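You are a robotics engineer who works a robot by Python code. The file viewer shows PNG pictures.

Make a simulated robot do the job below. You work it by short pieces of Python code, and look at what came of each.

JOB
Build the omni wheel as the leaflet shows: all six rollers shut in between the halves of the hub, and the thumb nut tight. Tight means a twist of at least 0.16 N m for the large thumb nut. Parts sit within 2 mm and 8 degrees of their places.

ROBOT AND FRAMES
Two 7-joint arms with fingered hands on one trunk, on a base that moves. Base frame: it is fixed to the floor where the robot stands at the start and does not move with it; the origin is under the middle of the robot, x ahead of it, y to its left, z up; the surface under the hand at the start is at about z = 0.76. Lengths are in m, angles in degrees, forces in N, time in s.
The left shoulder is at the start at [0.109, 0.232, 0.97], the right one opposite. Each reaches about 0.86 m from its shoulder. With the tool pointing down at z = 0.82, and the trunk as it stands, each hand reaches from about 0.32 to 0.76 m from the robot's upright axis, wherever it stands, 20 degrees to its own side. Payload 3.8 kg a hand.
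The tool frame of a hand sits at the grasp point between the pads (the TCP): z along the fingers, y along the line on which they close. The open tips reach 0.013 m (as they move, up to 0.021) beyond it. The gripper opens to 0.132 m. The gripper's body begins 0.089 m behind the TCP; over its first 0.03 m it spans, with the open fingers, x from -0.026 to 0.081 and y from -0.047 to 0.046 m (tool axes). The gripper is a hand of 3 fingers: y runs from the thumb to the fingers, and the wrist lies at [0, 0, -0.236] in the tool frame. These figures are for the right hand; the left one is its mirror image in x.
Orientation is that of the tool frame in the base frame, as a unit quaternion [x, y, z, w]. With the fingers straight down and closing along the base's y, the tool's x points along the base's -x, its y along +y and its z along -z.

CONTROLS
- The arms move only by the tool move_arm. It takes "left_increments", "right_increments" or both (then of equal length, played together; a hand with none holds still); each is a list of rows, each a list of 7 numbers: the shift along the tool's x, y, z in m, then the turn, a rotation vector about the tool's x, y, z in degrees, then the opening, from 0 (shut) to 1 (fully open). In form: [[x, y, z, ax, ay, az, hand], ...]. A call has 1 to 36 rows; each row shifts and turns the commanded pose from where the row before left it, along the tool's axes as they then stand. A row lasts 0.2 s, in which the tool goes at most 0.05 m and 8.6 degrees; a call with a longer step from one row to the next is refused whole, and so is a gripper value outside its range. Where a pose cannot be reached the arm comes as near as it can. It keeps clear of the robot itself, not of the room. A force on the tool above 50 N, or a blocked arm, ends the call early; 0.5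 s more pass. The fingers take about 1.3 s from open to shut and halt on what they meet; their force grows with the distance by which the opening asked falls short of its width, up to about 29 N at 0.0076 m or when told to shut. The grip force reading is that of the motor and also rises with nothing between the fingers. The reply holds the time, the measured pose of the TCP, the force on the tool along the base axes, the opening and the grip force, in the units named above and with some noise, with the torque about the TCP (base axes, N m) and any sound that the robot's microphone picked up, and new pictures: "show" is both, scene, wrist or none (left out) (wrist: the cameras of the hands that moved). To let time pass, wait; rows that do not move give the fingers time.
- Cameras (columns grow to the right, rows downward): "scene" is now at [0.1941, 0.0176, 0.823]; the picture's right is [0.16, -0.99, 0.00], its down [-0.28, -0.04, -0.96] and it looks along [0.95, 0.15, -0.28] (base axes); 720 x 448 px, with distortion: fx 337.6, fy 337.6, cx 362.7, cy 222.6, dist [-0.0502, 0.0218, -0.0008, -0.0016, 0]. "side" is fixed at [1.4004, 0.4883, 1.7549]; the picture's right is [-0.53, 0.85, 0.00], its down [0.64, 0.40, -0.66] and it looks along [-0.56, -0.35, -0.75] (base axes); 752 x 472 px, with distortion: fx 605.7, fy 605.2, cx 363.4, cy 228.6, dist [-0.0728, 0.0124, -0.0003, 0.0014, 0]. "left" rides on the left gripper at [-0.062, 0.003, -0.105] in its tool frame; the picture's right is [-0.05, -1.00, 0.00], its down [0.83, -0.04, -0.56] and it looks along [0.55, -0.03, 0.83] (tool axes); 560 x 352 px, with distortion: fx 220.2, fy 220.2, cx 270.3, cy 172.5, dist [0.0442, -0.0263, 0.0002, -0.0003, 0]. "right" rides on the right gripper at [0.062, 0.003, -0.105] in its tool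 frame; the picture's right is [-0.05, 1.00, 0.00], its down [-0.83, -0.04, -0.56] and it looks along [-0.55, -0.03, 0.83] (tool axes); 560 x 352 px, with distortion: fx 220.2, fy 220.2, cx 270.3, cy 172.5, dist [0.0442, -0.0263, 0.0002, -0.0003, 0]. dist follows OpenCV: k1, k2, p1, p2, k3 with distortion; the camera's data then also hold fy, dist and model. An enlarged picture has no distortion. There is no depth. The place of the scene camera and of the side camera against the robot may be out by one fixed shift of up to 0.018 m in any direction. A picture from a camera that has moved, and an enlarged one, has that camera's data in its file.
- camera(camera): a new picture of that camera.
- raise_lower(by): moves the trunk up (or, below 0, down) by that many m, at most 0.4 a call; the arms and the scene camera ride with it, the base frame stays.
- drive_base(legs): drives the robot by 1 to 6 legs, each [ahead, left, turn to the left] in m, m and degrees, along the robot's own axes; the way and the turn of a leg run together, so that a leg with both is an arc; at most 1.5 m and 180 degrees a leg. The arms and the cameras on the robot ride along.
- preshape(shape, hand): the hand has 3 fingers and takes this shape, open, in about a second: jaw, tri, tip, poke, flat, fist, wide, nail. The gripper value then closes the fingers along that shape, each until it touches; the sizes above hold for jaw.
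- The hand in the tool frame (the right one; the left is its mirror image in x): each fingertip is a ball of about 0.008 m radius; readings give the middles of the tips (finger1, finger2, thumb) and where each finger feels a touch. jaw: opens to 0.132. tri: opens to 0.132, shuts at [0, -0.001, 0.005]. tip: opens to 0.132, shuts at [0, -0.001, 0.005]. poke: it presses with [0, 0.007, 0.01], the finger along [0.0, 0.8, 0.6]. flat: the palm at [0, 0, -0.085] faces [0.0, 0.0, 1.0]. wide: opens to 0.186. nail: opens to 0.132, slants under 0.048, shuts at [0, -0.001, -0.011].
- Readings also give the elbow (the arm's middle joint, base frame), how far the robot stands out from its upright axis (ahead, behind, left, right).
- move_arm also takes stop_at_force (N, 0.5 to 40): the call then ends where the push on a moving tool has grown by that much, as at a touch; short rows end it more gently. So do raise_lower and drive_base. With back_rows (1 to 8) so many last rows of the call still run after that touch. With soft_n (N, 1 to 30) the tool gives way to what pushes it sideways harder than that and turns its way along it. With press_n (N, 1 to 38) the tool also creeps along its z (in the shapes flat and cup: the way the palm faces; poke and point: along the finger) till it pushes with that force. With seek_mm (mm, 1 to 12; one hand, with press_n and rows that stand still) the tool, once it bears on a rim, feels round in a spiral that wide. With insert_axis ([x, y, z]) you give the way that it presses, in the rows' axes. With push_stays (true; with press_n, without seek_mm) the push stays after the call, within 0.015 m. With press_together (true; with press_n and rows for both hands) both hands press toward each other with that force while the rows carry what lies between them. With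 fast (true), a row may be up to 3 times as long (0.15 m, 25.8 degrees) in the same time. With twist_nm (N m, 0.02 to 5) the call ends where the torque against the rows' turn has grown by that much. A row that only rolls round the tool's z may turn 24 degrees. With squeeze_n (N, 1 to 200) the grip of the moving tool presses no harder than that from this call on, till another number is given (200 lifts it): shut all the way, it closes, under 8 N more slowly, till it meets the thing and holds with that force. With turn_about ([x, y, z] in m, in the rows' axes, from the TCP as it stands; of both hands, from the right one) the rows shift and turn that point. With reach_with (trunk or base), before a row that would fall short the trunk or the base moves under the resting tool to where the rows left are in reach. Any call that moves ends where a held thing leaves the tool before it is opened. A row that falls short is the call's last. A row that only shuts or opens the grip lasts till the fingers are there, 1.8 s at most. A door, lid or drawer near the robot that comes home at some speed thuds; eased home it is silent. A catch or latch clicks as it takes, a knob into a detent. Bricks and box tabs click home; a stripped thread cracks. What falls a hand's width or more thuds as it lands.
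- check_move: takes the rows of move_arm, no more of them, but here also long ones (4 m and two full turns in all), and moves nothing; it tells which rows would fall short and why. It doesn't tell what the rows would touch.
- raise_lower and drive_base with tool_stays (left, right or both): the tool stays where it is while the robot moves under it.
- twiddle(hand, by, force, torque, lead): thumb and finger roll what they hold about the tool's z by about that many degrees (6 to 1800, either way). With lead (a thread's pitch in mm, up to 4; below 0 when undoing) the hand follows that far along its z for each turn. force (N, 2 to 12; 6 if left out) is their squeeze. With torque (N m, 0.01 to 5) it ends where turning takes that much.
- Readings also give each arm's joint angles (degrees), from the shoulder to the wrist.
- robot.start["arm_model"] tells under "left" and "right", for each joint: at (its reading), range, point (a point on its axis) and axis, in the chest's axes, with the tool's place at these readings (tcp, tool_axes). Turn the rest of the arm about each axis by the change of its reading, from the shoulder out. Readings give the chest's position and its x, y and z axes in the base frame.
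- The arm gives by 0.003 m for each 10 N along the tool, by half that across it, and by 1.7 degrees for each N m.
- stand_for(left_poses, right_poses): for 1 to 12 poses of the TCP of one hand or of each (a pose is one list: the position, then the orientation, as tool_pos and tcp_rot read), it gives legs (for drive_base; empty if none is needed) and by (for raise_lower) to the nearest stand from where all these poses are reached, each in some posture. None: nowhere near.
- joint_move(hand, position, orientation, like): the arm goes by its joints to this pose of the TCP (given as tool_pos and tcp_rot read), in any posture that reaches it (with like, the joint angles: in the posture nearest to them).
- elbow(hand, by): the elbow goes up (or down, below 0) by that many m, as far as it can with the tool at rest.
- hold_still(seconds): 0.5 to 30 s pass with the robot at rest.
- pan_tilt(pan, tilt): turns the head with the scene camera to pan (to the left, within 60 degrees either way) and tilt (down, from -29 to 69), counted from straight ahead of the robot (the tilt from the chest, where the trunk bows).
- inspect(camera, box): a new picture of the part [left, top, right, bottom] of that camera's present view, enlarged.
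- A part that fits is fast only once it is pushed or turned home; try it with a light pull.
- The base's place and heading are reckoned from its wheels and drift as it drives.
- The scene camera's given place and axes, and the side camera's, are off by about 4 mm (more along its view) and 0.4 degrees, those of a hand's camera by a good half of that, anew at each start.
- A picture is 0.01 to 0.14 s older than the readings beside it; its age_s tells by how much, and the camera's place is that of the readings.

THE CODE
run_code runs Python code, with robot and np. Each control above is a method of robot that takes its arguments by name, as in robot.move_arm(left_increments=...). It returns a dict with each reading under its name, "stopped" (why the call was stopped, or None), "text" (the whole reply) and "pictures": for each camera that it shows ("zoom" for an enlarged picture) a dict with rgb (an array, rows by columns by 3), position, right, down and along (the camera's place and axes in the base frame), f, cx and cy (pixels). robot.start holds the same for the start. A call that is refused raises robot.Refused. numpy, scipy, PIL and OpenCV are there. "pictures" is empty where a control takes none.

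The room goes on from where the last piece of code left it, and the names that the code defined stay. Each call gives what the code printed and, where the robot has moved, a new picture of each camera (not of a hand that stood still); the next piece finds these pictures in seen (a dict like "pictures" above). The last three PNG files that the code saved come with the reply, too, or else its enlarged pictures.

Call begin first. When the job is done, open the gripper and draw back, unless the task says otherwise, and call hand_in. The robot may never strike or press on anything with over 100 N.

Request:
begin()

```text
The code runs in /workdir/runs/start0.
time_s: 0.0
left_tool_pos: [0.3347, 0.1598, 1.0222]
left_tcp_rot: [0.0, 1.0, -0.001, 0.0]
left_ft_force: [-0.5, 0.6, 0.1]
left_moment: [-0.03, -0.01, 0.0]
left_width: 0.1319
left_grip_force: 0.0
left_shape: jaw
left_fingertips: [[-0.0115, 0.0736, 0.0046], [0.0115, 0.0731, 0.0054], [0.0001, -0.0755, 0.0049]]
left_joint angles: [147.9, 73.7, -53.9, 117.3, -44.0, 114.0, 1.9]
left_elbow: [0.3233, 0.4219, 1.1192]
right_tool_pos: [0.4269, -0.1803, 1.001]
right_tcp_rot: [0.0, 1.0, 0.0, 0.0]
right_ft_force: [0.1, -0.1, 0.5]
right_moment: [-0.01, -0.01, -0.01]
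right_width: 0.1319
right_grip_force: 0.1
right_shape: jaw
right_fingertips: [[0.012, 0.0741, 0.005], [-0.0124, 0.0743, 0.0053], [0.0006, -0.075, 0.0038]]
right_joint angles: [167.6, -23.5, 94.5, 106.5, 58.9, 115.2, 33.3]
right_elbow: [0.2638, 0.0237, 1.0988]
trunk travel left (down, up): [-0.253, 0.229]
robot x, y, heading: [0.0006, -0.0023, 0.3]
stands out: [0.479, 0.297, 0.497, 0.309]
chest position: [0.0632, 0.0011, 0.9591]
chest axes: [[0.8175, 0.0, -0.5759], [0.0, 1.0, 0.0], [0.5759, 0.0, 0.8175]]
head pan, tilt: [9.1, 16.3]
at 0 s; pictures: scene, right, left, side
```

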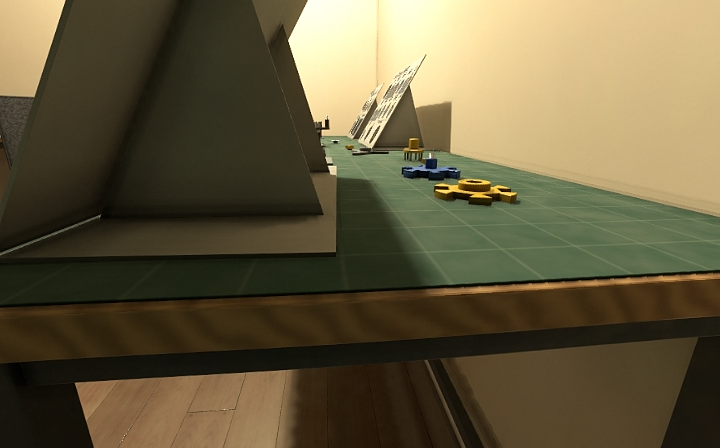

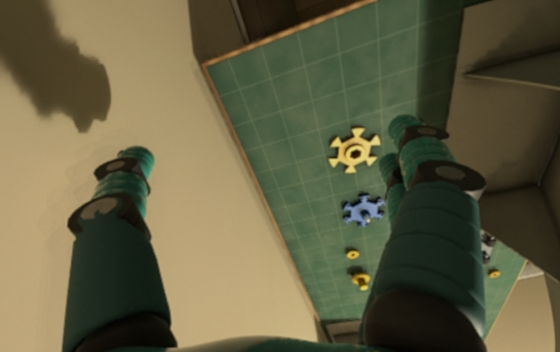

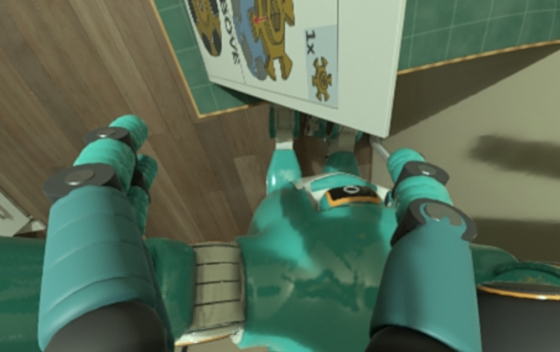

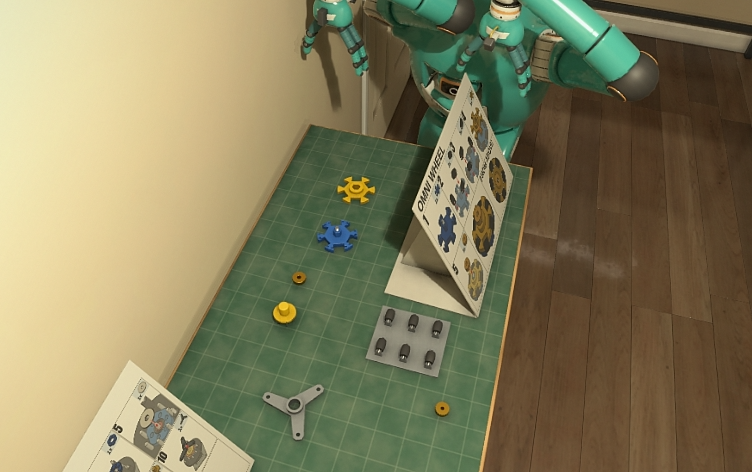

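```python
print(robot.start.keys())
import json
for k,v in robot.start['pictures'].items():
    print(k, {a:b for a,b in v.items() if a!='rgb'})
print(robot.start['arm_model'])
r=robot.inspect(camera='side', box=[390,60,540,330])
print(r['text'])
r=robot.inspect(camera='side', box=[250,160,400,340])
r=robot.inspect(camera='side', box=[340,290,480,430])
```

```text
dict_keys(['stopped', 'text', 'time_s', 'left_tool_pos', 'left_tcp_rot', 'left_ft_force', 'left_moment', 'left_width', 'left_grip_force', 'left_shape', 'left_fingertips', 'left_joint angles', 'left_elbow', 'right_tool_pos', 'right_tcp_rot', 'right_ft_force', 'right_moment', 'right_width', 'right_grip_force', 'right_shape', 'right_fingertips', 'right_joint angles', 'right_elbow', 'trunk travel left (down, up)', 'robot x, y, heading', 'stands out', 'chest position', 'chest axes', 'head pan, tilt', 'pictures', 'arm_model'])
scene {'position': array([0.1941, 0.0176, 0.823 ]), 'right': array([ 0.1574, -0.9875,  0.    ]), 'down': array([-0.2771, -0.0442, -0.9598]), 'along': array([ 0.9479,  0.1511, -0.2806]), 'f': 337.6, 'cx': 362.7, 'cy': 222.6, 'fy': 337.6, 'dist': array([-0.0502,  0.0218, -0.0008, -0.0016,  0.    ]), 'model': 'radial', 'age_s': 0.075}
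right {'position': array([ 0.3659, -0.1793,  1.1052]), 'right': array([ 5.330e-02,  9.986e-01, -5.000e-04]), 'down': array([ 0.83  , -0.044 ,  0.5559]), 'along': array([ 0.5552, -0.03  , -0.8312]), 'f': 220.2, 'cx': 270.3, 'cy': 172.5, 'fy': 220.2, 'dist': array([ 0.0442, -0.0263,  0.0002, -0.0003,  0.    ]), 'model': 'radial', 'age_s': 0.087}
left {'position': array([0.3956, 0.1637, 1.126 ]), 'right': array([ 5.130e-02, -9.987e-01, -7.000e-04]), 'down': array([-0.8308, -0.0431,  0.5549]), 'along': array([-0.5542, -0.0279, -0.8319]), 'f': 220.2, 'cx': 270.3, 'cy': 172.5, 'fy': 220.2, 'dist': array([ 0.0442, -0.0263,  0.0002, -0.0003,  0.    ]), 'model': 'radial', 'age_s': 0.067}
side {'position': array([1.4004, 0.4883, 1.7549]), 'right': array([-0.53 ,  0.848,  0.   ]), 'down': array([ 0.6382,  0.3988, -0.6585]), 'along': array([-0.5585, -0.349 , -0.7525]), 'f': 605.7, 'cx': 363.4, 'cy': 228.6, 'fy': 605.2, 'dist': array([-0.0728,  0.0124, -0.0003,  0.0014,  0.    ]), 'model': 'radial', 'age_s': 0.076}
{'left': {'at': [147.87, 73.75, -53.95, 117.32, -43.96, 113.98, 1.86], 'range': [[-66.0, 170.0], [-23.0, 147.0], [-147.0, 147.0], [2.0, 144.0], [-164.0, 164.0], [-115.0, 115.0], [-172.0, 172.0]], 'point': [[0.02, 0.1739, 0.0], [0.0309, 0.2318, 0.036], [0.0592, 0.2955, 0.103], [0.1212, 0.424, 0.2803], [0.1024, 0.3451, 0.3383], [0.0501, 0.1603, 0.4022], [0.0818, 0.1603, 0.3572]], 'axis': [[0.0, -0.9553, -0.2955], [-0.8468, -0.1572, 0.5081], [-0.2931, -0.6593, -0.6924], [0.9458, -0.3057, -0.1094], [0.2585, 0.9129, -0.3159], [0.8172, -0.0322, 0.5755], [-0.5758, 0.0008, 0.8176]], 'slides': [False, False, False, False, False, False, False], 'tcp': [0.1862, 0.1601, 0.209], 'tool_axes': [[-0.8176, -0.0003, -0.5758], [0.0003, 1.0, -0.0008], [0.5758, -0.0008, -0.8176]]}, 'right': {'at':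 [167.55, -23.49, 94.48, 106.48, 58.94, 115.16, 33.27], 'range': [[-66.0, 170.0], [-23.0, 147.0], [-147.0, 147.0], [2.0, 144.0], [-164.0, 164.0], [-115.0, 115.0], [-172.0, 172.0]], 'point': [[0.02, -0.1739, 0.0], [0.0244, -0.231, 0.0385], [0.0402, -0.1496, 0.0883], [0.0835, 0.0243, 0.2286], [0.1053, -0.0283, 0.3104], [0.1379, -0.1814, 0.4387], [0.1696, -0.1814, 0.3937]], 'axis': [[0.0, -0.9553, 0.2955], [0.9765, -0.0637, -0.2059], [0.1634, 0.8415, 0.5149], [0.9625, -0.0216, -0.2702], [0.161, -0.7563, 0.6341], [0.6834, 0.549, 0.4813], [0.576, -0.0005, -0.8174]], 'slides': [False, False, False, False, False, False, False], 'tcp': [0.274, -0.1815, 0.2455], 'tool_axes': [[-0.8174, -0.0005, -0.576], [-0.0001, 1.0, -0.0007], [0.576, -0.0005, -0.8174]]}}
1.73 times; it has an f, cx and cy of its own
at 0 s; pictures: 002_zoom.png, 003_zoom.png, 004_zoom.png
```

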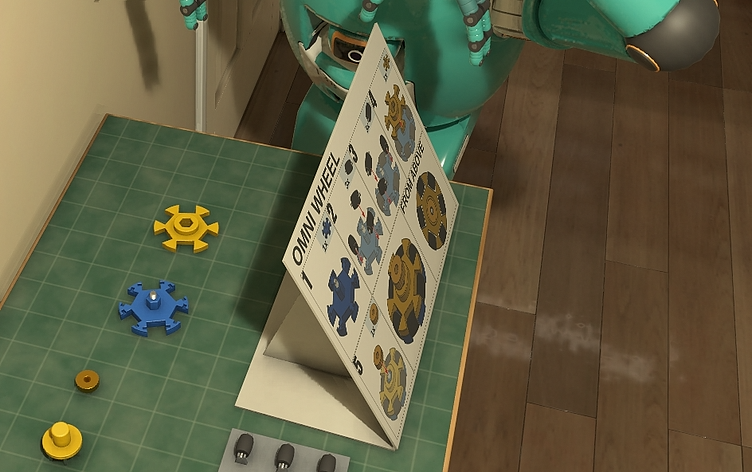

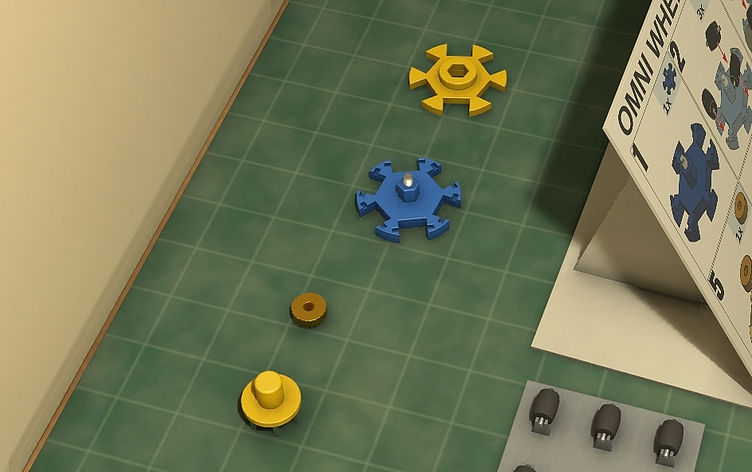

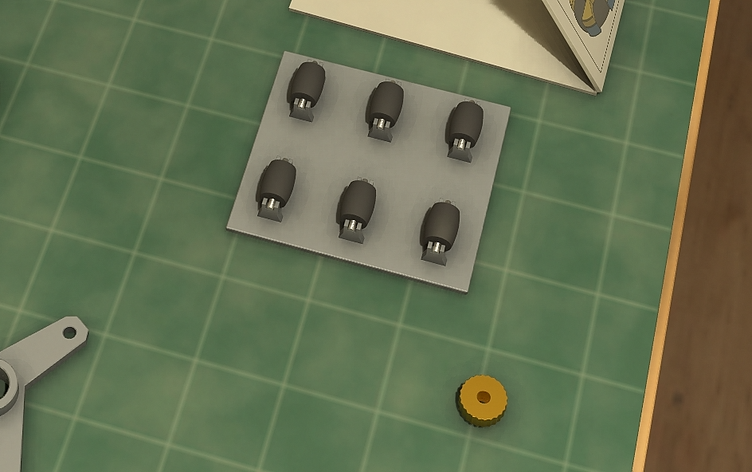

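```python
import cv2, numpy as np
from PIL import Image
from scipy.spatial.transform import Rotation as Rot
np.set_printoptions(precision=4, suppress=True, linewidth=150)
def Kof(p):
    return np.array([[p['f'],0,p['cx']],[0,p.get('fy',p['f']),p['cy']],[0,0,1.]])
def Dof(p):
    d=p.get('dist',None)
    return np.zeros(5) if d is None else np.array(d,float)
def Rof(p):
    R=np.array([p['right'],p['down'],p['along']],float).T
    U,S,V=np.linalg.svd(R); return U@V
def ray(p,uv):
    uv=np.array(uv,float).reshape(-1,1,2)
    n=cv2.undistortPoints(uv,Kof(p),Dof(p)).reshape(-1,2)
    d=np.c_[n,np.ones(len(n))]@Rof(p).T
    return d/np.linalg.norm(d,axis=1,keepdims=True)
def onz(p,uv,z):
    d=ray(p,uv); o=np.array(p['position'])
    t=(z-o[2])/d[:,2]
    return (o+d*t[:,None]).squeeze()
def proj(p,X):
    X=np.array(X,float).reshape(-1,3)
    Xc=(X-np.array(p['position']))@Rof(p)
    uv,_=cv2.projectPoints(Xc.reshape(-1,1,3),np.zeros(3),np.zeros(3),Kof(p),Dof(p))
    return uv.reshape(-1,2).squeeze()
def tri(ps,uvs):
    A=np.zeros((3,3));b=np.zeros(3);L=[]
    for p,uv in zip(ps,uvs):
        d=ray(p,uv)[0];o=np.array(p['position']);M=np.eye(3)-np.outer(d,d);A+=M;b+=M@o;L.append((M,o))
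    X=np.linalg.solve(A,b)
    return X,[np.linalg.norm(M@(X-o)) for M,o in L]
def save(a,name,s=1):
    im=Image.fromarray(np.asarray(a).astype(np.uint8))
    if s!=1: im=im.resize((int(im.width*s),int(im.height*s)),Image.LANCZOS)
    im.save(name)
S0=robot.start['pictures']['side']; C0=robot.start['pictures']['scene']
for n,uv in dict(yellow=(356,189),blue=(337,236),nut1=(299,277),thing=(284,313),nut2=(442,409),star=(294,405),tray1=(384,306),tray2=(451,320),tray3=(438,376),tray4=(366,358),tabA=(309,124),tabB=(533,167),tabC=(482,470),tabD=(166,388),lf1=(385,292),lf2=(478,317),lf3=(513,178)).items():
    print(n,onz(S0,uv,0.76))
print(tri([S0,C0],[(356,187),(475,182)]))
print(tri([S0,C0],[(337.5,230),(431,153)]))
print(tri([S0,C0],[(385,292),(336,166)]))
r=robot.inspect(camera='side', box=[400,70,530,200]); Z1=r['pictures']['zoom']
r=robot.inspect(camera='side', box=[400,190,530,320]); Z2=r['pictures']['zoom']
print({a:b for a,b in Z1.items() if a!='rgb'})
```

```text
yellow [ 0.5677 -0.0523  0.76  ]
blue [ 0.7103 -0.0102  0.76  ]
nut1 [ 0.8434 -0.015   0.76  ]
thing [0.9299 0.0115 0.76  ]
nut2 [0.944  0.3643 0.76  ]
star [1.0746 0.1414 0.76  ]
tray1 [0.8122 0.1684 0.76  ]
tray2 [0.7716 0.2949 0.76  ]
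tray3 [0.8911 0.3288 0.76  ]
tray4 [0.9287 0.1991 0.76  ]
tabA [ 0.4321 -0.2825  0.76  ]
tabB [0.278  0.2688 0.76  ]
tabC [1.0046 0.4693 0.76  ]
tabD [ 1.1725 -0.0721  0.76  ]
lf1 [0.7823 0.1529 0.76  ]
lf2 [0.7378 0.3365 0.76  ]
lf3 [0.3396 0.2425 0.76  ]
(array([ 0.5685, -0.0487,  0.7653]), [np.float64(0.0036559242471651274), np.float64(0.003655924247165201)])
(array([ 0.7125, -0.0046,  0.7831]), [np.float64(0.0021800409489452516), np.float64(0.002180040948945196)])
(array([0.7772, 0.1543, 0.7528]), [np.float64(0.0037690289740153968), np.float64(0.00376902897401534)])
{'position': array([1.4004, 0.4883, 1.7549]), 'right': array([-0.53 ,  0.848,  0.   ]), 'down': array([ 0.6382,  0.3988, -0.6585]), 'along': array([-0.5585, -0.349 , -0.7525]), 'f': 2169.5, 'cx': 9.4, 'cy': 573.9, 'age_s': 0.076}
at 0 s; pictures: 005_zoom.png, 006_zoom.png
```

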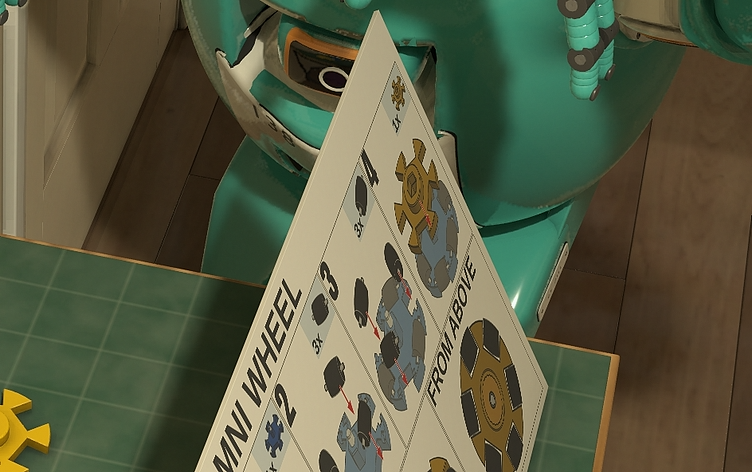

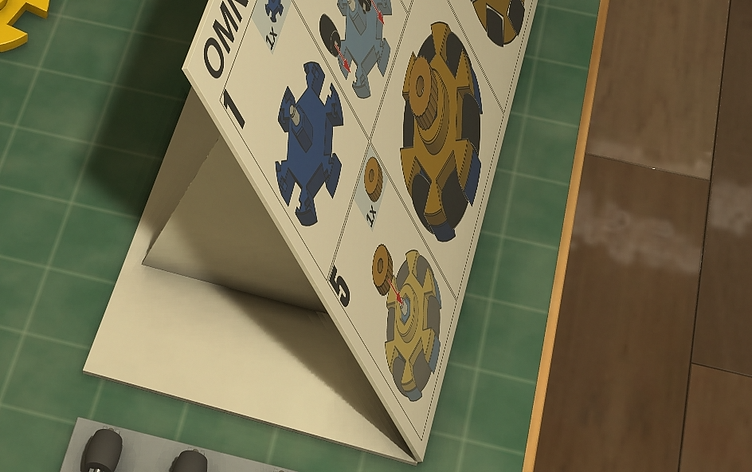

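```python
r=robot.inspect(camera='side', box=[270,255,330,330]); Za=r['pictures']['zoom']
r=robot.inspect(camera='side', box=[412,380,472,440]); Zb=r['pictures']['zoom']
r=robot.inspect(camera='scene', box=[390,130,530,215]); Zc=r['pictures']['zoom']
for z in (Za,Zb,Zc): print({a:b for a,b in z.items() if a!='rgb'})
```

```text
{'position': array([1.4004, 0.4883, 1.7549]), 'right': array([-0.53 ,  0.848,  0.   ]), 'down': array([ 0.6382,  0.3988, -0.6585]), 'along': array([-0.5585, -0.349 , -0.7525]), 'f': 3782.9, 'cx': 773.3, 'cy': -165.2, 'age_s': 0.076}
{'position': array([1.4004, 0.4883, 1.7549]), 'right': array([-0.53 ,  0.848,  0.   ]), 'down': array([ 0.6382,  0.3988, -0.6585]), 'along': array([-0.5585, -0.349 , -0.7525]), 'f': 4637.1, 'cx': -230.6, 'cy': -1166.2, 'age_s': 0.076}
{'position': array([0.1941, 0.0176, 0.823 ]), 'right': array([ 0.1574, -0.9875,  0.    ]), 'down': array([-0.2771, -0.0442, -0.9598]), 'along': array([ 0.9479,  0.1511, -0.2806]), 'f': 1702.1, 'cx': -137.8, 'cy': 481.0, 'age_s': 0.075}
at 0 s; pictures: 007_zoom.png, 008_zoom.png, 009_zoom.png
```

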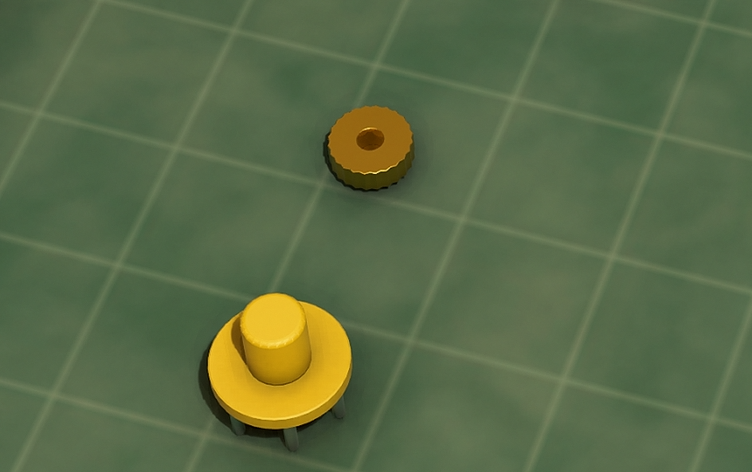

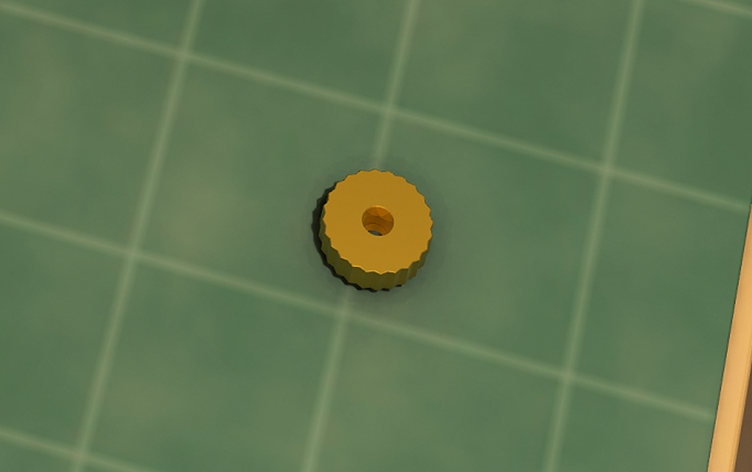

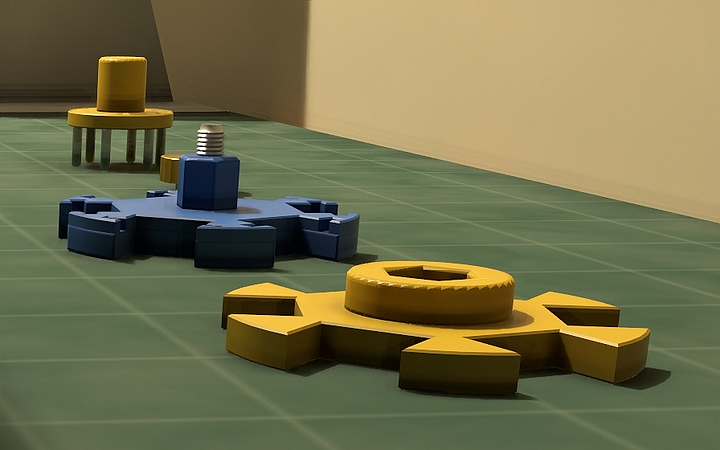

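```python
r=robot.raise_lower(by=0.2); print(r['text'])
ims=[]
for pan,tilt in [(55,20),(0,25),(-50,20)]:
    r=robot.pan_tilt(pan=pan,tilt=tilt); p=r['pictures']['scene']; save(p['rgb'],f'pan{pan}.png'); print({a:b for a,b in p.items() if a!='rgb'})
```

```text
time_s: 3.0
left_tool_pos: [0.3371, 0.1597, 1.22]
left_tcp_rot: [0.0, 1.0, -0.001, -0.002]
left_ft_force: [-0.1, -0.5, -0.6]
left_moment: [0.04, 0.0, 0.03]
left_width: 0.1319
left_grip_force: 0.1
left_shape: jaw
left_fingertips: [[-0.0115, 0.0736, 0.0046], [0.0115, 0.0731, 0.0054], [0.0001, -0.0755, 0.0049]]
left_joint angles: [119.5, 66.9, -51.1, 109.4, -52.9, 115.0, -7.5]
left_elbow: [0.2791, 0.4148, 1.3154]
right_tool_pos: [0.4289, -0.1823, 1.1983]
right_tcp_rot: [0.0, 1.0, 0.0, -0.003]
right_ft_force: [-0.4, 0.8, -0.5]
right_moment: [0.0, 0.02, 0.01]
right_width: 0.1319
right_grip_force: 0.0
right_shape: jaw
right_fingertips: [[0.012, 0.0741, 0.005], [-0.0124, 0.0743, 0.0053], [0.0006, -0.075, 0.0038]]
right_joint angles: [145.7, -21.1, 101.6, 95.3, 66.9, 115.1, 40.3]
right_elbow: [0.2391, 0.0002, 1.2984]
trunk travel left (down, up): [-0.453, 0.029]
robot x, y, heading: [0.0006, -0.0023, 0.3]
stands out: [0.483, 0.28, 0.488, 0.316]
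chest position: [0.0066, -0.0009, 1.1573]
chest axes: [[0.9684, 0.0, -0.2495], [0.0, 1.0, 0.0], [0.2495, 0.0, 0.9684]]
head pan, tilt: [9.1, 16.3]
{'position': array([0.184 , 0.0798, 1.0377]), 'right': array([ 0.7173, -0.6968,  0.    ]), 'down': array([-0.2391, -0.2461, -0.9393]), 'along': array([ 0.6545,  0.6737, -0.3431]), 'f': 337.6, 'cx': 362.7, 'cy': 222.6, 'fy': 337.6, 'dist': array([-0.0502,  0.0218, -0.0008, -0.0016,  0.    ]), 'model': 'radial', 'age_s': 0.079}
{'position': array([0.2161, 0.0002, 1.0283]), 'right': array([ 0.0016, -1.    ,  0.    ]), 'down': array([-0.4213, -0.0007, -0.9069]), 'along': array([ 0.9069,  0.0014, -0.4213]), 'f': 337.6, 'cx': 362.7, 'cy': 222.6, 'fy': 337.6, 'dist': array([-0.0502,  0.0218, -0.0008, -0.0016,  0.    ]), 'model': 'radial', 'age_s': 0.07}
{'position': array([ 0.1841, -0.0796,  1.0378]), 'right': array([-0.7163, -0.6978,  0.    ]), 'down': array([-0.2387,  0.245 , -0.9397]), 'along': array([ 0.6557, -0.6731, -0.3421]), 'f': 337.6, 'cx': 362.7, 'cy': 222.6, 'fy': 337.6, 'dist': array([-0.0502,  0.0218, -0.0008, -0.0016,  0.    ]), 'model': 'radial', 'age_s': 0.095}
at 7 s; pictures: scene, right, left, side, pan55.png, pan0.png, pan-50.png
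```

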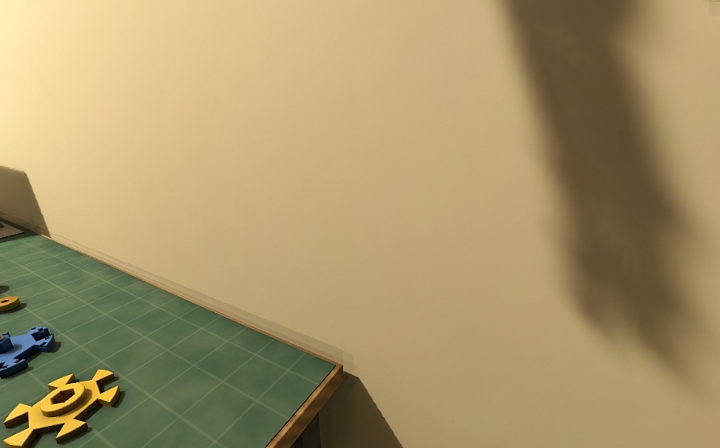

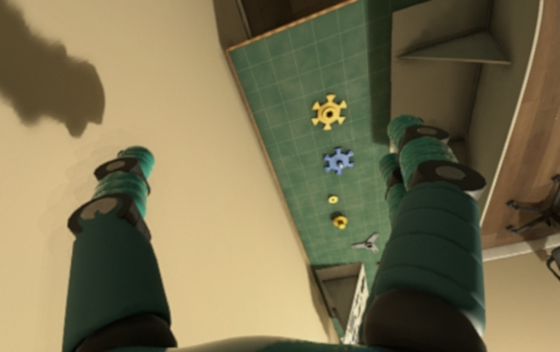

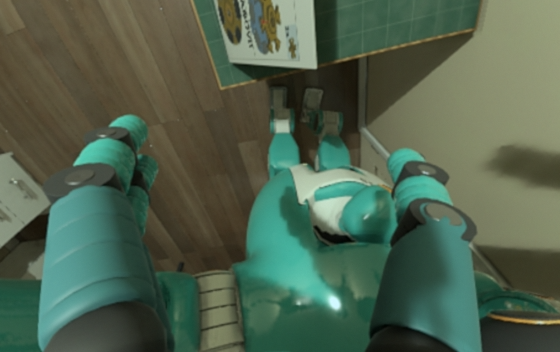

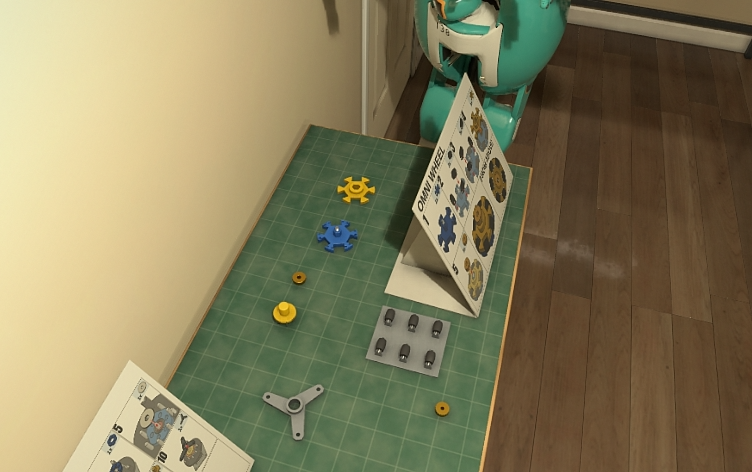

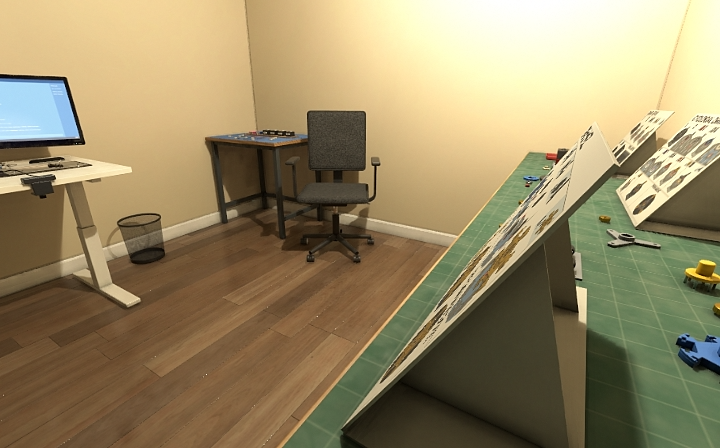

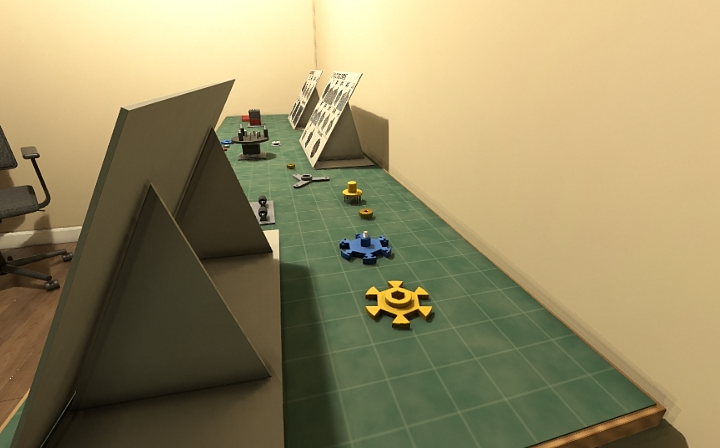

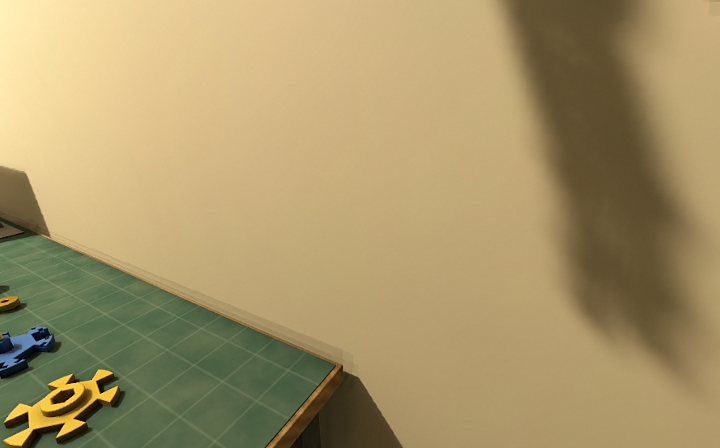

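```python
P55={'position': np.array([0.184 , 0.0798, 1.0377]), 'right': np.array([ 0.7173, -0.6968,  0.    ]), 'down': np.array([-0.2391, -0.2461, -0.9393]), 'along': np.array([ 0.6545,  0.6737, -0.3431]), 'f': 337.6, 'cx': 362.7, 'cy': 222.6, 'fy': 337.6, 'dist': np.array([-0.0502,  0.0218, -0.0008, -0.0016,  0.    ])}
print('chair',onz(P55,[(310,262),(357,262)],0),'desk',onz(P55,(135,306),0), 'desk top', onz(P55,(131,168),0.75))
print('back wall',onz(S0,[(572,27),(752,52)],0))
print('side wall',onz(S0,[(368,137),(412,80)],0))
P0={'position': np.array([0.2161, 0.0002, 1.0283]), 'right': np.array([ 0.0016, -1.    ,  0.    ]), 'down': np.array([-0.4213, -0.0007, -0.9069]), 'along': np.array([ 0.9069,  0.0014, -0.4213]), 'f': 337.6, 'cx': 362.7, 'cy': 222.6, 'fy': 337.6, 'dist': np.array([-0.0502,  0.0218, -0.0008, -0.0016,  0.    ])}
print('leaf top far',tri([S0,P0],[(413,211),(234,80)]))
print('leaf top near',tri([S0,P0],[(466,73),(123,107)]))
print('yellow',tri([S0,P0,C0],[(356,187),(398,295),(475,182)]))
r=robot.pan_tilt(pan=60,tilt=45)
r=robot.pan_tilt(pan=0,tilt=25)
r=robot.inspect(camera='scene', box=[330,200,450,335]); Zd=r['pictures']['zoom']
```

```text
chair [[1.3626 1.8069 0.    ]
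 [1.5921 1.5847 0.    ]] desk [0.3661 2.03   0.    ] desk top [0.4784 1.9081 0.75  ]
back wall [[-1.7778 -0.133   0.    ]
 [-2.0916  0.7821  0.    ]]
side wall [[-0.372  -0.5953  0.    ]
 [-0.8552 -0.639   0.    ]]
leaf top far (array([0.7707, 0.1954, 1.0113]), [np.float64(0.0023436357166037552), np.float64(0.002343635716603925)])
leaf top near (array([0.3615, 0.0977, 1.0132]), [np.float64(0.002299348349563841), np.float64(0.002299348349563853)])
yellow (array([ 0.5675, -0.0473,  0.7646]), [np.float64(0.0052892458316711926), np.float64(0.0032277424857550417), np.float64(0.0021069861204189274)])
at 11 s; pictures: scene, side, 017_zoom.png
```

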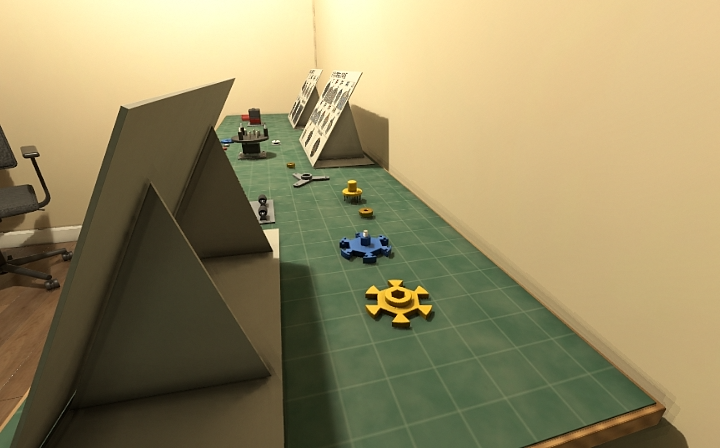

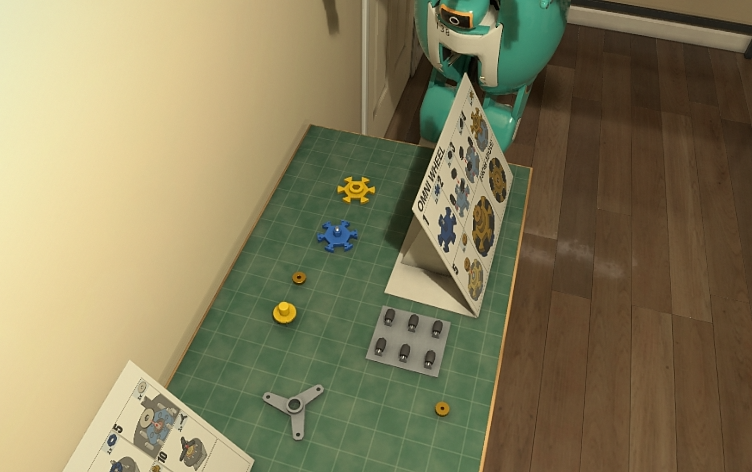

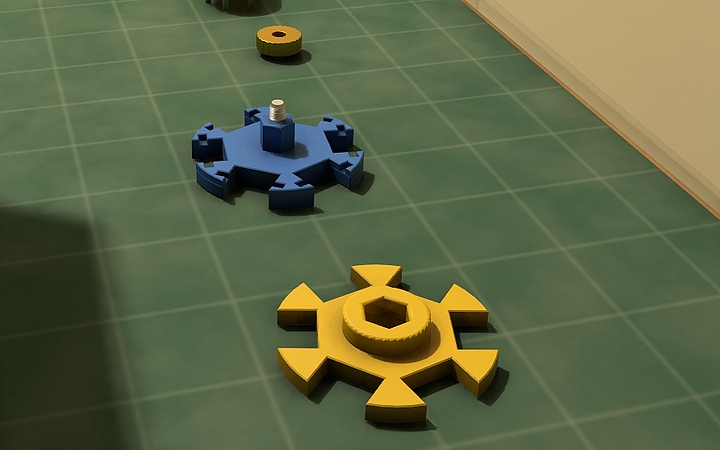

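```python
r=robot.inspect(camera='scene', box=[335,225,397,268]); Ze=r['pictures']['zoom']; save(Ze['rgb'],'blue0.png')
r=robot.inspect(camera='side', box=[310,215,365,257]); Zf=r['pictures']['zoom']; save(Zf['rgb'],'blue1.png')
r=robot.drive_base(legs=[[-0.15,0,0],[0,0.85,0]]); print(r['text'])
```

```text
time_s: 19.7
left_tool_pos: [0.1774, 1.0048, 1.2216]
left_tcp_rot: [0.001, 1.0, -0.001, 0.001]
left_ft_force: [0.9, -0.9, 1.0]
left_moment: [0.01, -0.02, 0.0]
left_width: 0.1319
left_grip_force: 0.1
left_shape: jaw
left_fingertips: [[-0.0115, 0.0736, 0.0046], [0.0115, 0.0731, 0.0054], [0.0001, -0.0755, 0.0049]]
left_joint angles: [119.7, 66.9, -51.0, 109.4, -52.8, 115.1, -7.4]
left_elbow: [0.1186, 1.2604, 1.3129]
right_tool_pos: [0.2696, 0.6637, 1.2014]
right_tcp_rot: [0.001, 1.0, 0.001, 0.0]
right_ft_force: [-0.3, -0.9, -0.1]
right_moment: [-0.02, 0.03, 0.0]
right_width: 0.1319
right_grip_force: 0.0
right_shape: jaw
right_fingertips: [[0.012, 0.0741, 0.005], [-0.0124, 0.0743, 0.0053], [0.0006, -0.075, 0.0038]]
right_joint angles: [146.0, -21.0, 101.4, 95.3, 66.8, 115.2, 40.3]
right_elbow: [0.0809, 0.8464, 1.2992]
trunk travel left (down, up): [-0.453, 0.028]
robot x, y, heading: [-0.1633, 0.844, -0.2]
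stands out: [0.481, 0.28, 0.488, 0.316]
chest position: [-0.1536, 0.8466, 1.1591]
chest axes: [[0.9684, -0.0018, -0.2493], [0.0018, 1.0, -0.0003], [0.2493, -0.0002, 0.9684]]
head pan, tilt: [0.1, 25.0]
at 20 s; pictures: scene, right, left, side, blue0.png, blue1.png
```

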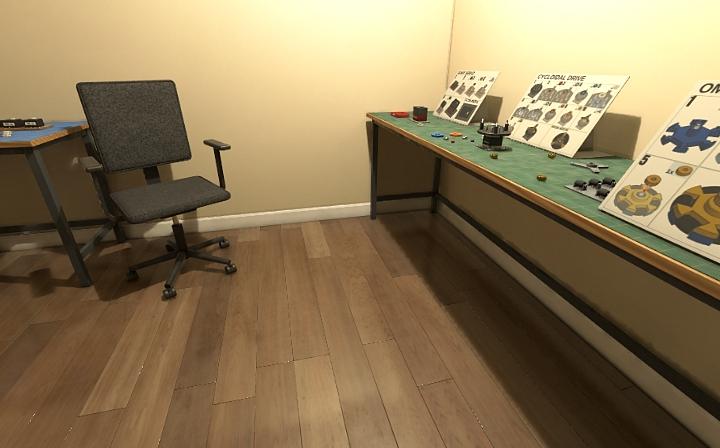

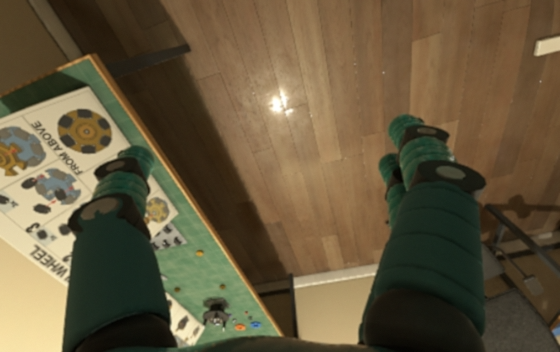

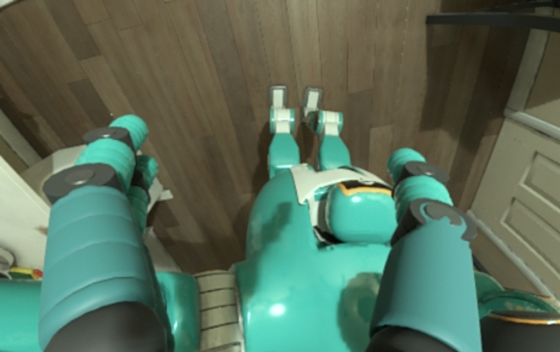

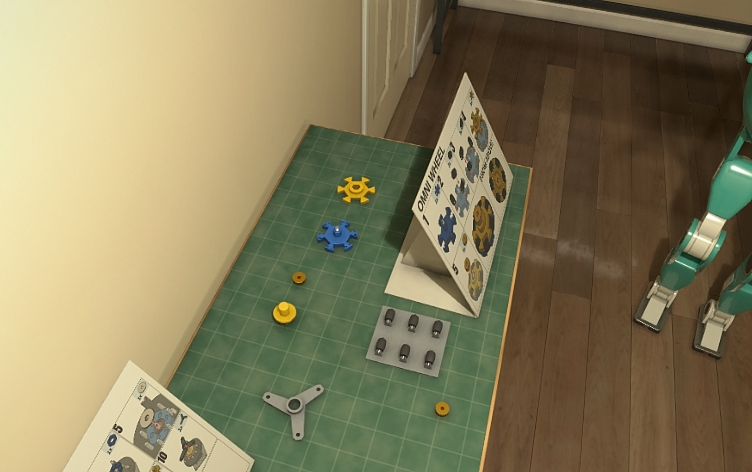

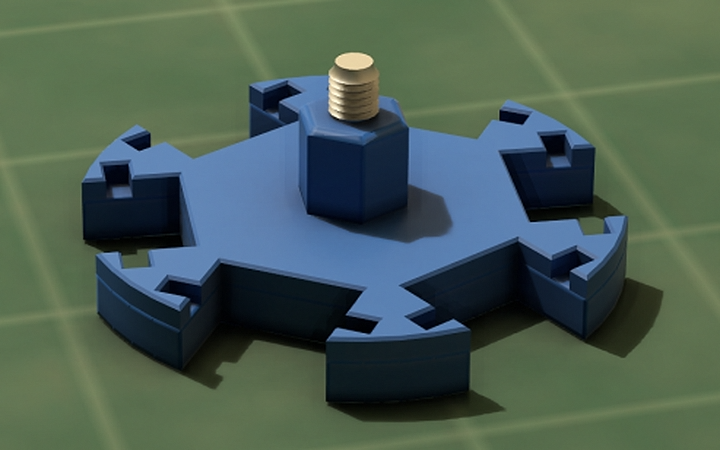

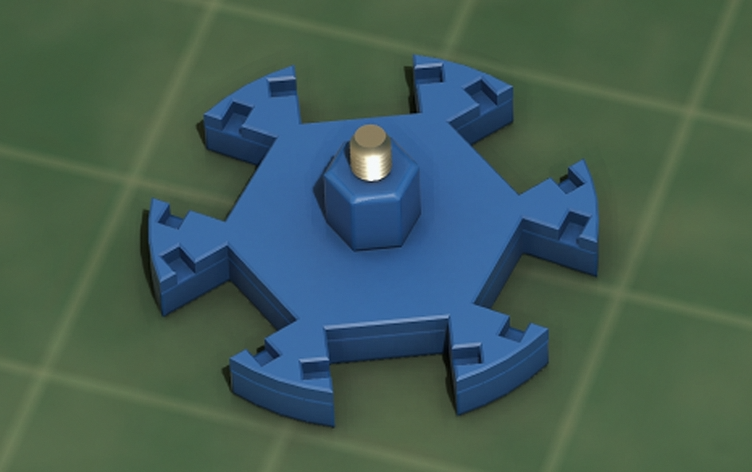

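```python
r=robot.drive_base(legs=[[0.6,0.05,0],[0,0,-74.4]]); print(r['text'])
p=r['pictures']['scene']
c=proj(p,[[0.7707,0.1954,1.0113],[0.3615,0.0977,1.0132],[0.7378,0.3365,0.76],[0.3396,0.2425,0.76]]);print(c)
x0,y0=c.min(0);x1,y1=c.max(0)
r=robot.inspect(camera='scene', box=[int(x0)-10,int(y0)-10,int(x1)+10,int(y1)+10])
```

```text
time_s: 26.2
left_tool_pos: [0.6686, 0.6011, 1.2216]
left_tcp_rot: [0.625, 0.781, -0.001, 0.001]
left_ft_force: [-0.7, -0.6, 0.1]
left_moment: [-0.01, -0.03, -0.01]
left_width: 0.1319
left_grip_force: 0.0
left_shape: jaw
left_fingertips: [[-0.0115, 0.0736, 0.0046], [0.0115, 0.0731, 0.0054], [0.0001, -0.0755, 0.0049]]
left_joint angles: [119.7, 66.9, -51.0, 109.4, -52.8, 115.2, -7.4]
left_elbow: [0.9065, 0.7126, 1.3137]
right_tool_pos: [0.3548, 0.4356, 1.2007]
right_tcp_rot: [0.625, 0.781, 0.0, 0.0]
right_ft_force: [0.1, -0.1, 0.4]
right_moment: [0.0, -0.04, -0.03]
right_width: 0.1319
right_grip_force: 0.0
right_shape: jaw
right_fingertips: [[0.012, 0.0741, 0.005], [-0.0124, 0.0743, 0.0053], [0.0006, -0.075, 0.0038]]
right_joint angles: [146.0, -21.0, 101.4, 95.4, 66.8, 115.2, 40.2]
right_elbow: [0.4938, 0.6637, 1.3005]
trunk travel left (down, up): [-0.453, 0.028]
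robot x, y, heading: [0.4365, 0.8949, -77.2]
stands out: [0.481, 0.28, 0.488, 0.316]
chest position: [0.4391, 0.888, 1.1585]
chest axes: [[0.2124, -0.9449, -0.2493], [0.9757, 0.2193, 0.0001], [0.0546, -0.2433, 0.9684]]
head pan, tilt: [0.1, 25.0]
[[247.6809  79.0911]
 [528.4818  78.6062]
 [241.7755 276.7978]
 [530.7762 274.7767]]
at 26 s; pictures: scene, right, left, side, 024_zoom.png
```

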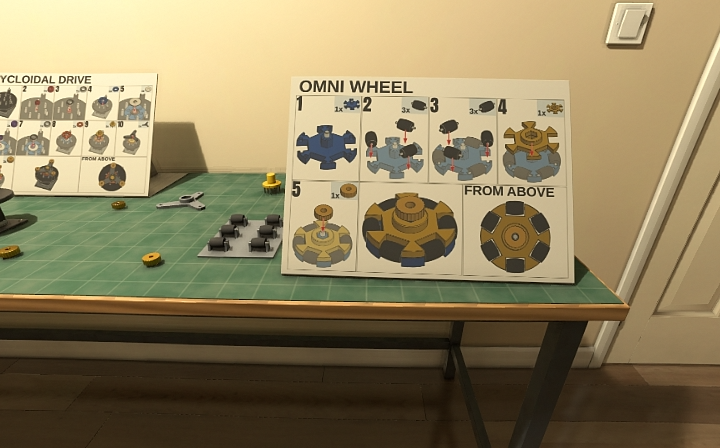

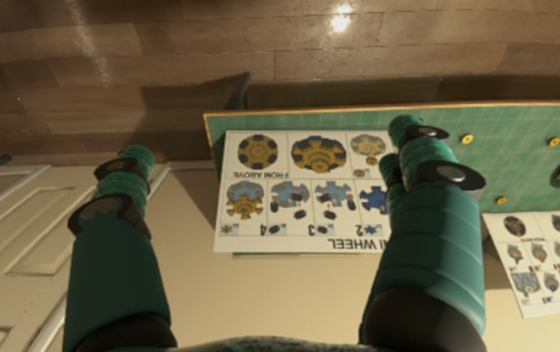

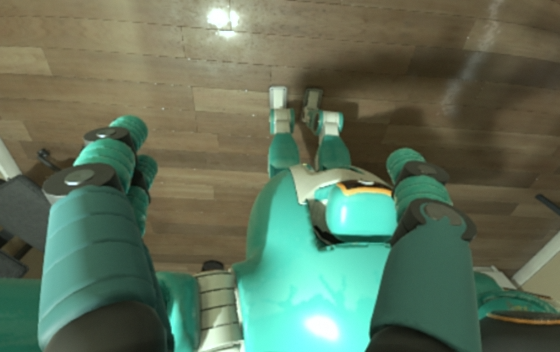

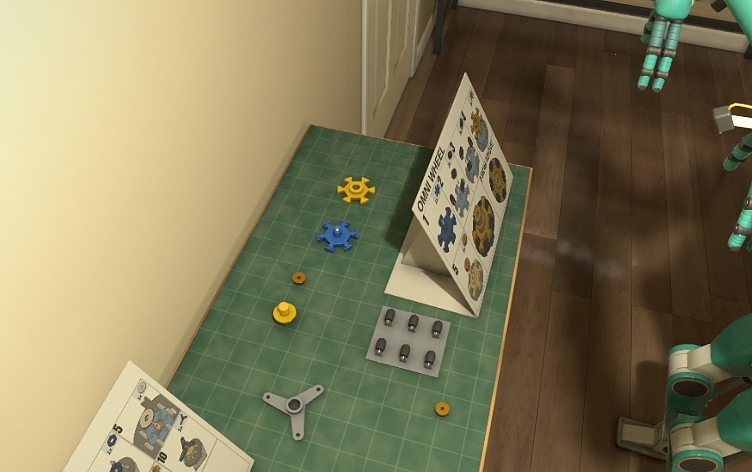

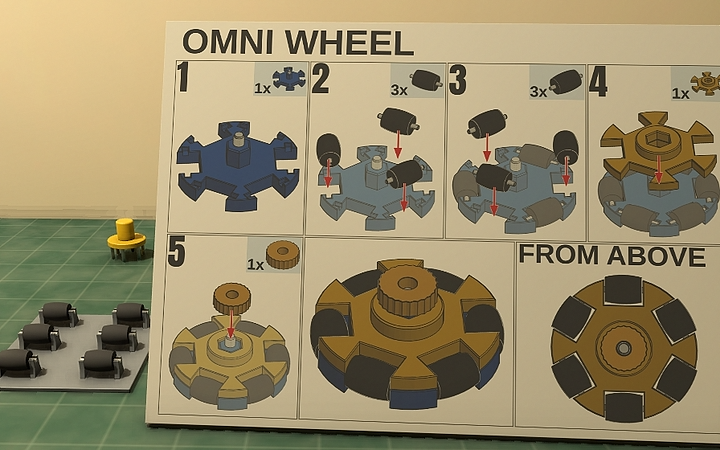

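```python
r=robot.inspect(camera='scene', box=[425,92,575,190])
r=robot.inspect(camera='scene', box=[285,180,465,278])
r=robot.inspect(camera='scene', box=[195,205,285,262]); Zt=r['pictures']['zoom']
PS1=seen['scene']
```

```text
at 26 s; pictures: 026_zoom.png, 027_zoom.png, 028_zoom.png
```

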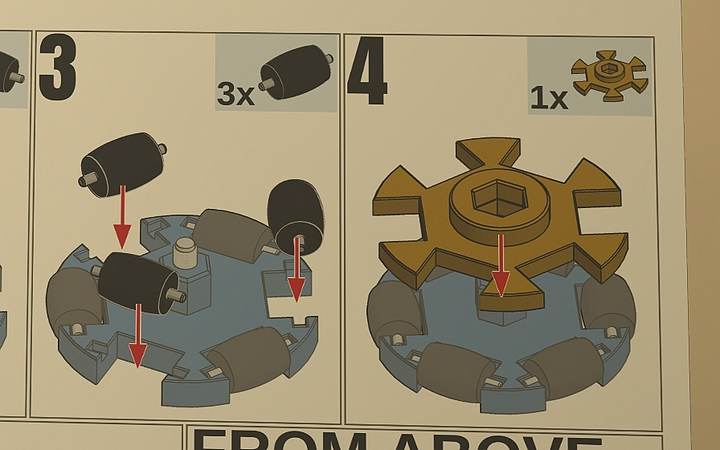

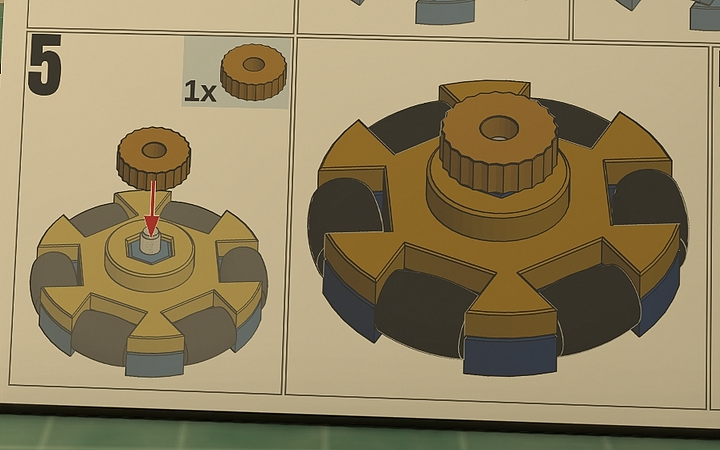

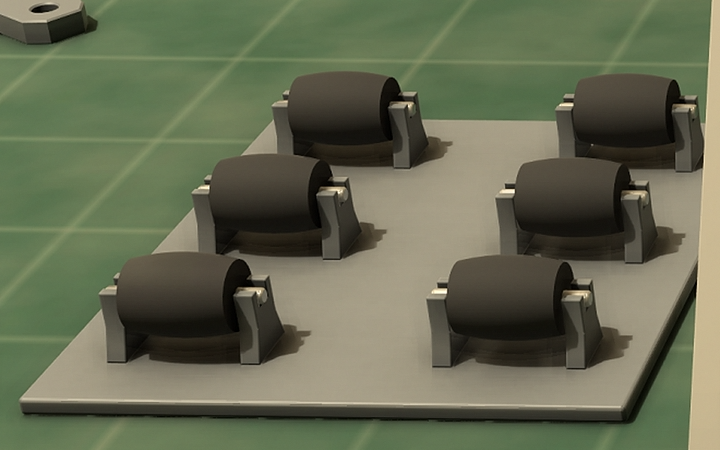

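```python
ST={}
def upd(r):
    for k,v in r.items():
        if k not in('pictures','text'): ST[k]=v
    return r
def pose(h):
    return np.array(ST[h+'_tool_pos'],float), Rot.from_quat(ST[h+'_tcp_rot'])
def brief(h='right'):
    p,R=pose(h)
    print(h,'t',ST['time_s'],'pos',p,'zaxis',R.as_matrix()[:,2],'yaw_x %.2f'%np.degrees(np.arctan2(*R.as_matrix()[[1,0],0])),'F',ST[h+'_ft_force'],'M',ST[h+'_moment'],'w',ST[h+'_width'],'g',ST[h+'_grip_force'],'stop',ST['stopped'])
GR={'right':1.0,'left':1.0}
def grip(h,g,n=1,**kw):
    GR[h]=g
    return upd(robot.move_arm(**{h+'_increments':[[0,0,0,0,0,0,g]]*n},**kw))
def look(X,tilt_off=0):
    # turn the head toward X
    x,y,hd=ST['robot x, y, heading']
    c=np.array(ST['chest position']); ax=np.array(ST['chest axes'])
    p=robot.camera(camera='scene')['pictures']['scene']
    d=np.array(X)-p['position']
    pan=(np.degrees(np.arctan2(d[1],d[0]))-hd+180)%360-180
    tilt=np.degrees(np.arctan2(-d[2],np.hypot(d[0],d[1])))+tilt_off
    r=upd(robot.pan_tilt(pan=float(np.clip(pan,-60,60)),tilt=float(np.clip(tilt,-29,69))))
    return r['pictures']['scene']
def zoom(cam,X,half,name=None,p=None):
    # enlarged picture round point X, half = half width in m
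    if p is None: p=robot.camera(camera=cam)['pictures'][cam]
    H,W=p['rgb'].shape[:2]
    u,v=proj(p,X); dep=(np.array(X)-p['position'])@p['along']
    hw=half*p['f']/dep; hh=hw*H/W
    box=[max(0,u-hw),max(0,v-hh),min(W,u+hw),min(H,v+hh)]
    z=robot.inspect(camera=cam,box=[int(round(b)) for b in box])['pictures']['zoom']
    if name: save(z['rgb'],name)
    return z
upd(robot.hold_still(seconds=0.5))
pr,Rr=pose('right')
p=look(pr)
ims=[]
for sh in ['tip','nail','tri']:
    upd(robot.preshape(shape=sh,hand='right'))
    r=grip('right',0.15,3)
    print(sh,ST['right_width'],ST['right_fingertips'])
    z=zoom('scene',pr+[0,0,0.03],0.11,f'sh_{sh}.png')
```

```text
tip 0.0198 [[0.0116, 0.0164, 0.0043], [-0.0121, 0.0154, 0.0052], [0.0006, -0.0179, 0.0044]]
nail 0.0208 [[0.0119, 0.0182, -0.0115], [-0.0127, 0.018, -0.0113], [0.0005, -0.0192, -0.0123]]
tri 0.0197 [[0.0127, 0.0177, 0.0048], [-0.0122, 0.017, 0.0054], [-0.0003, -0.0192, 0.004]]
at 39 s; pictures: scene, right, side, sh_tip.png, sh_nail.png, sh_tri.png
```

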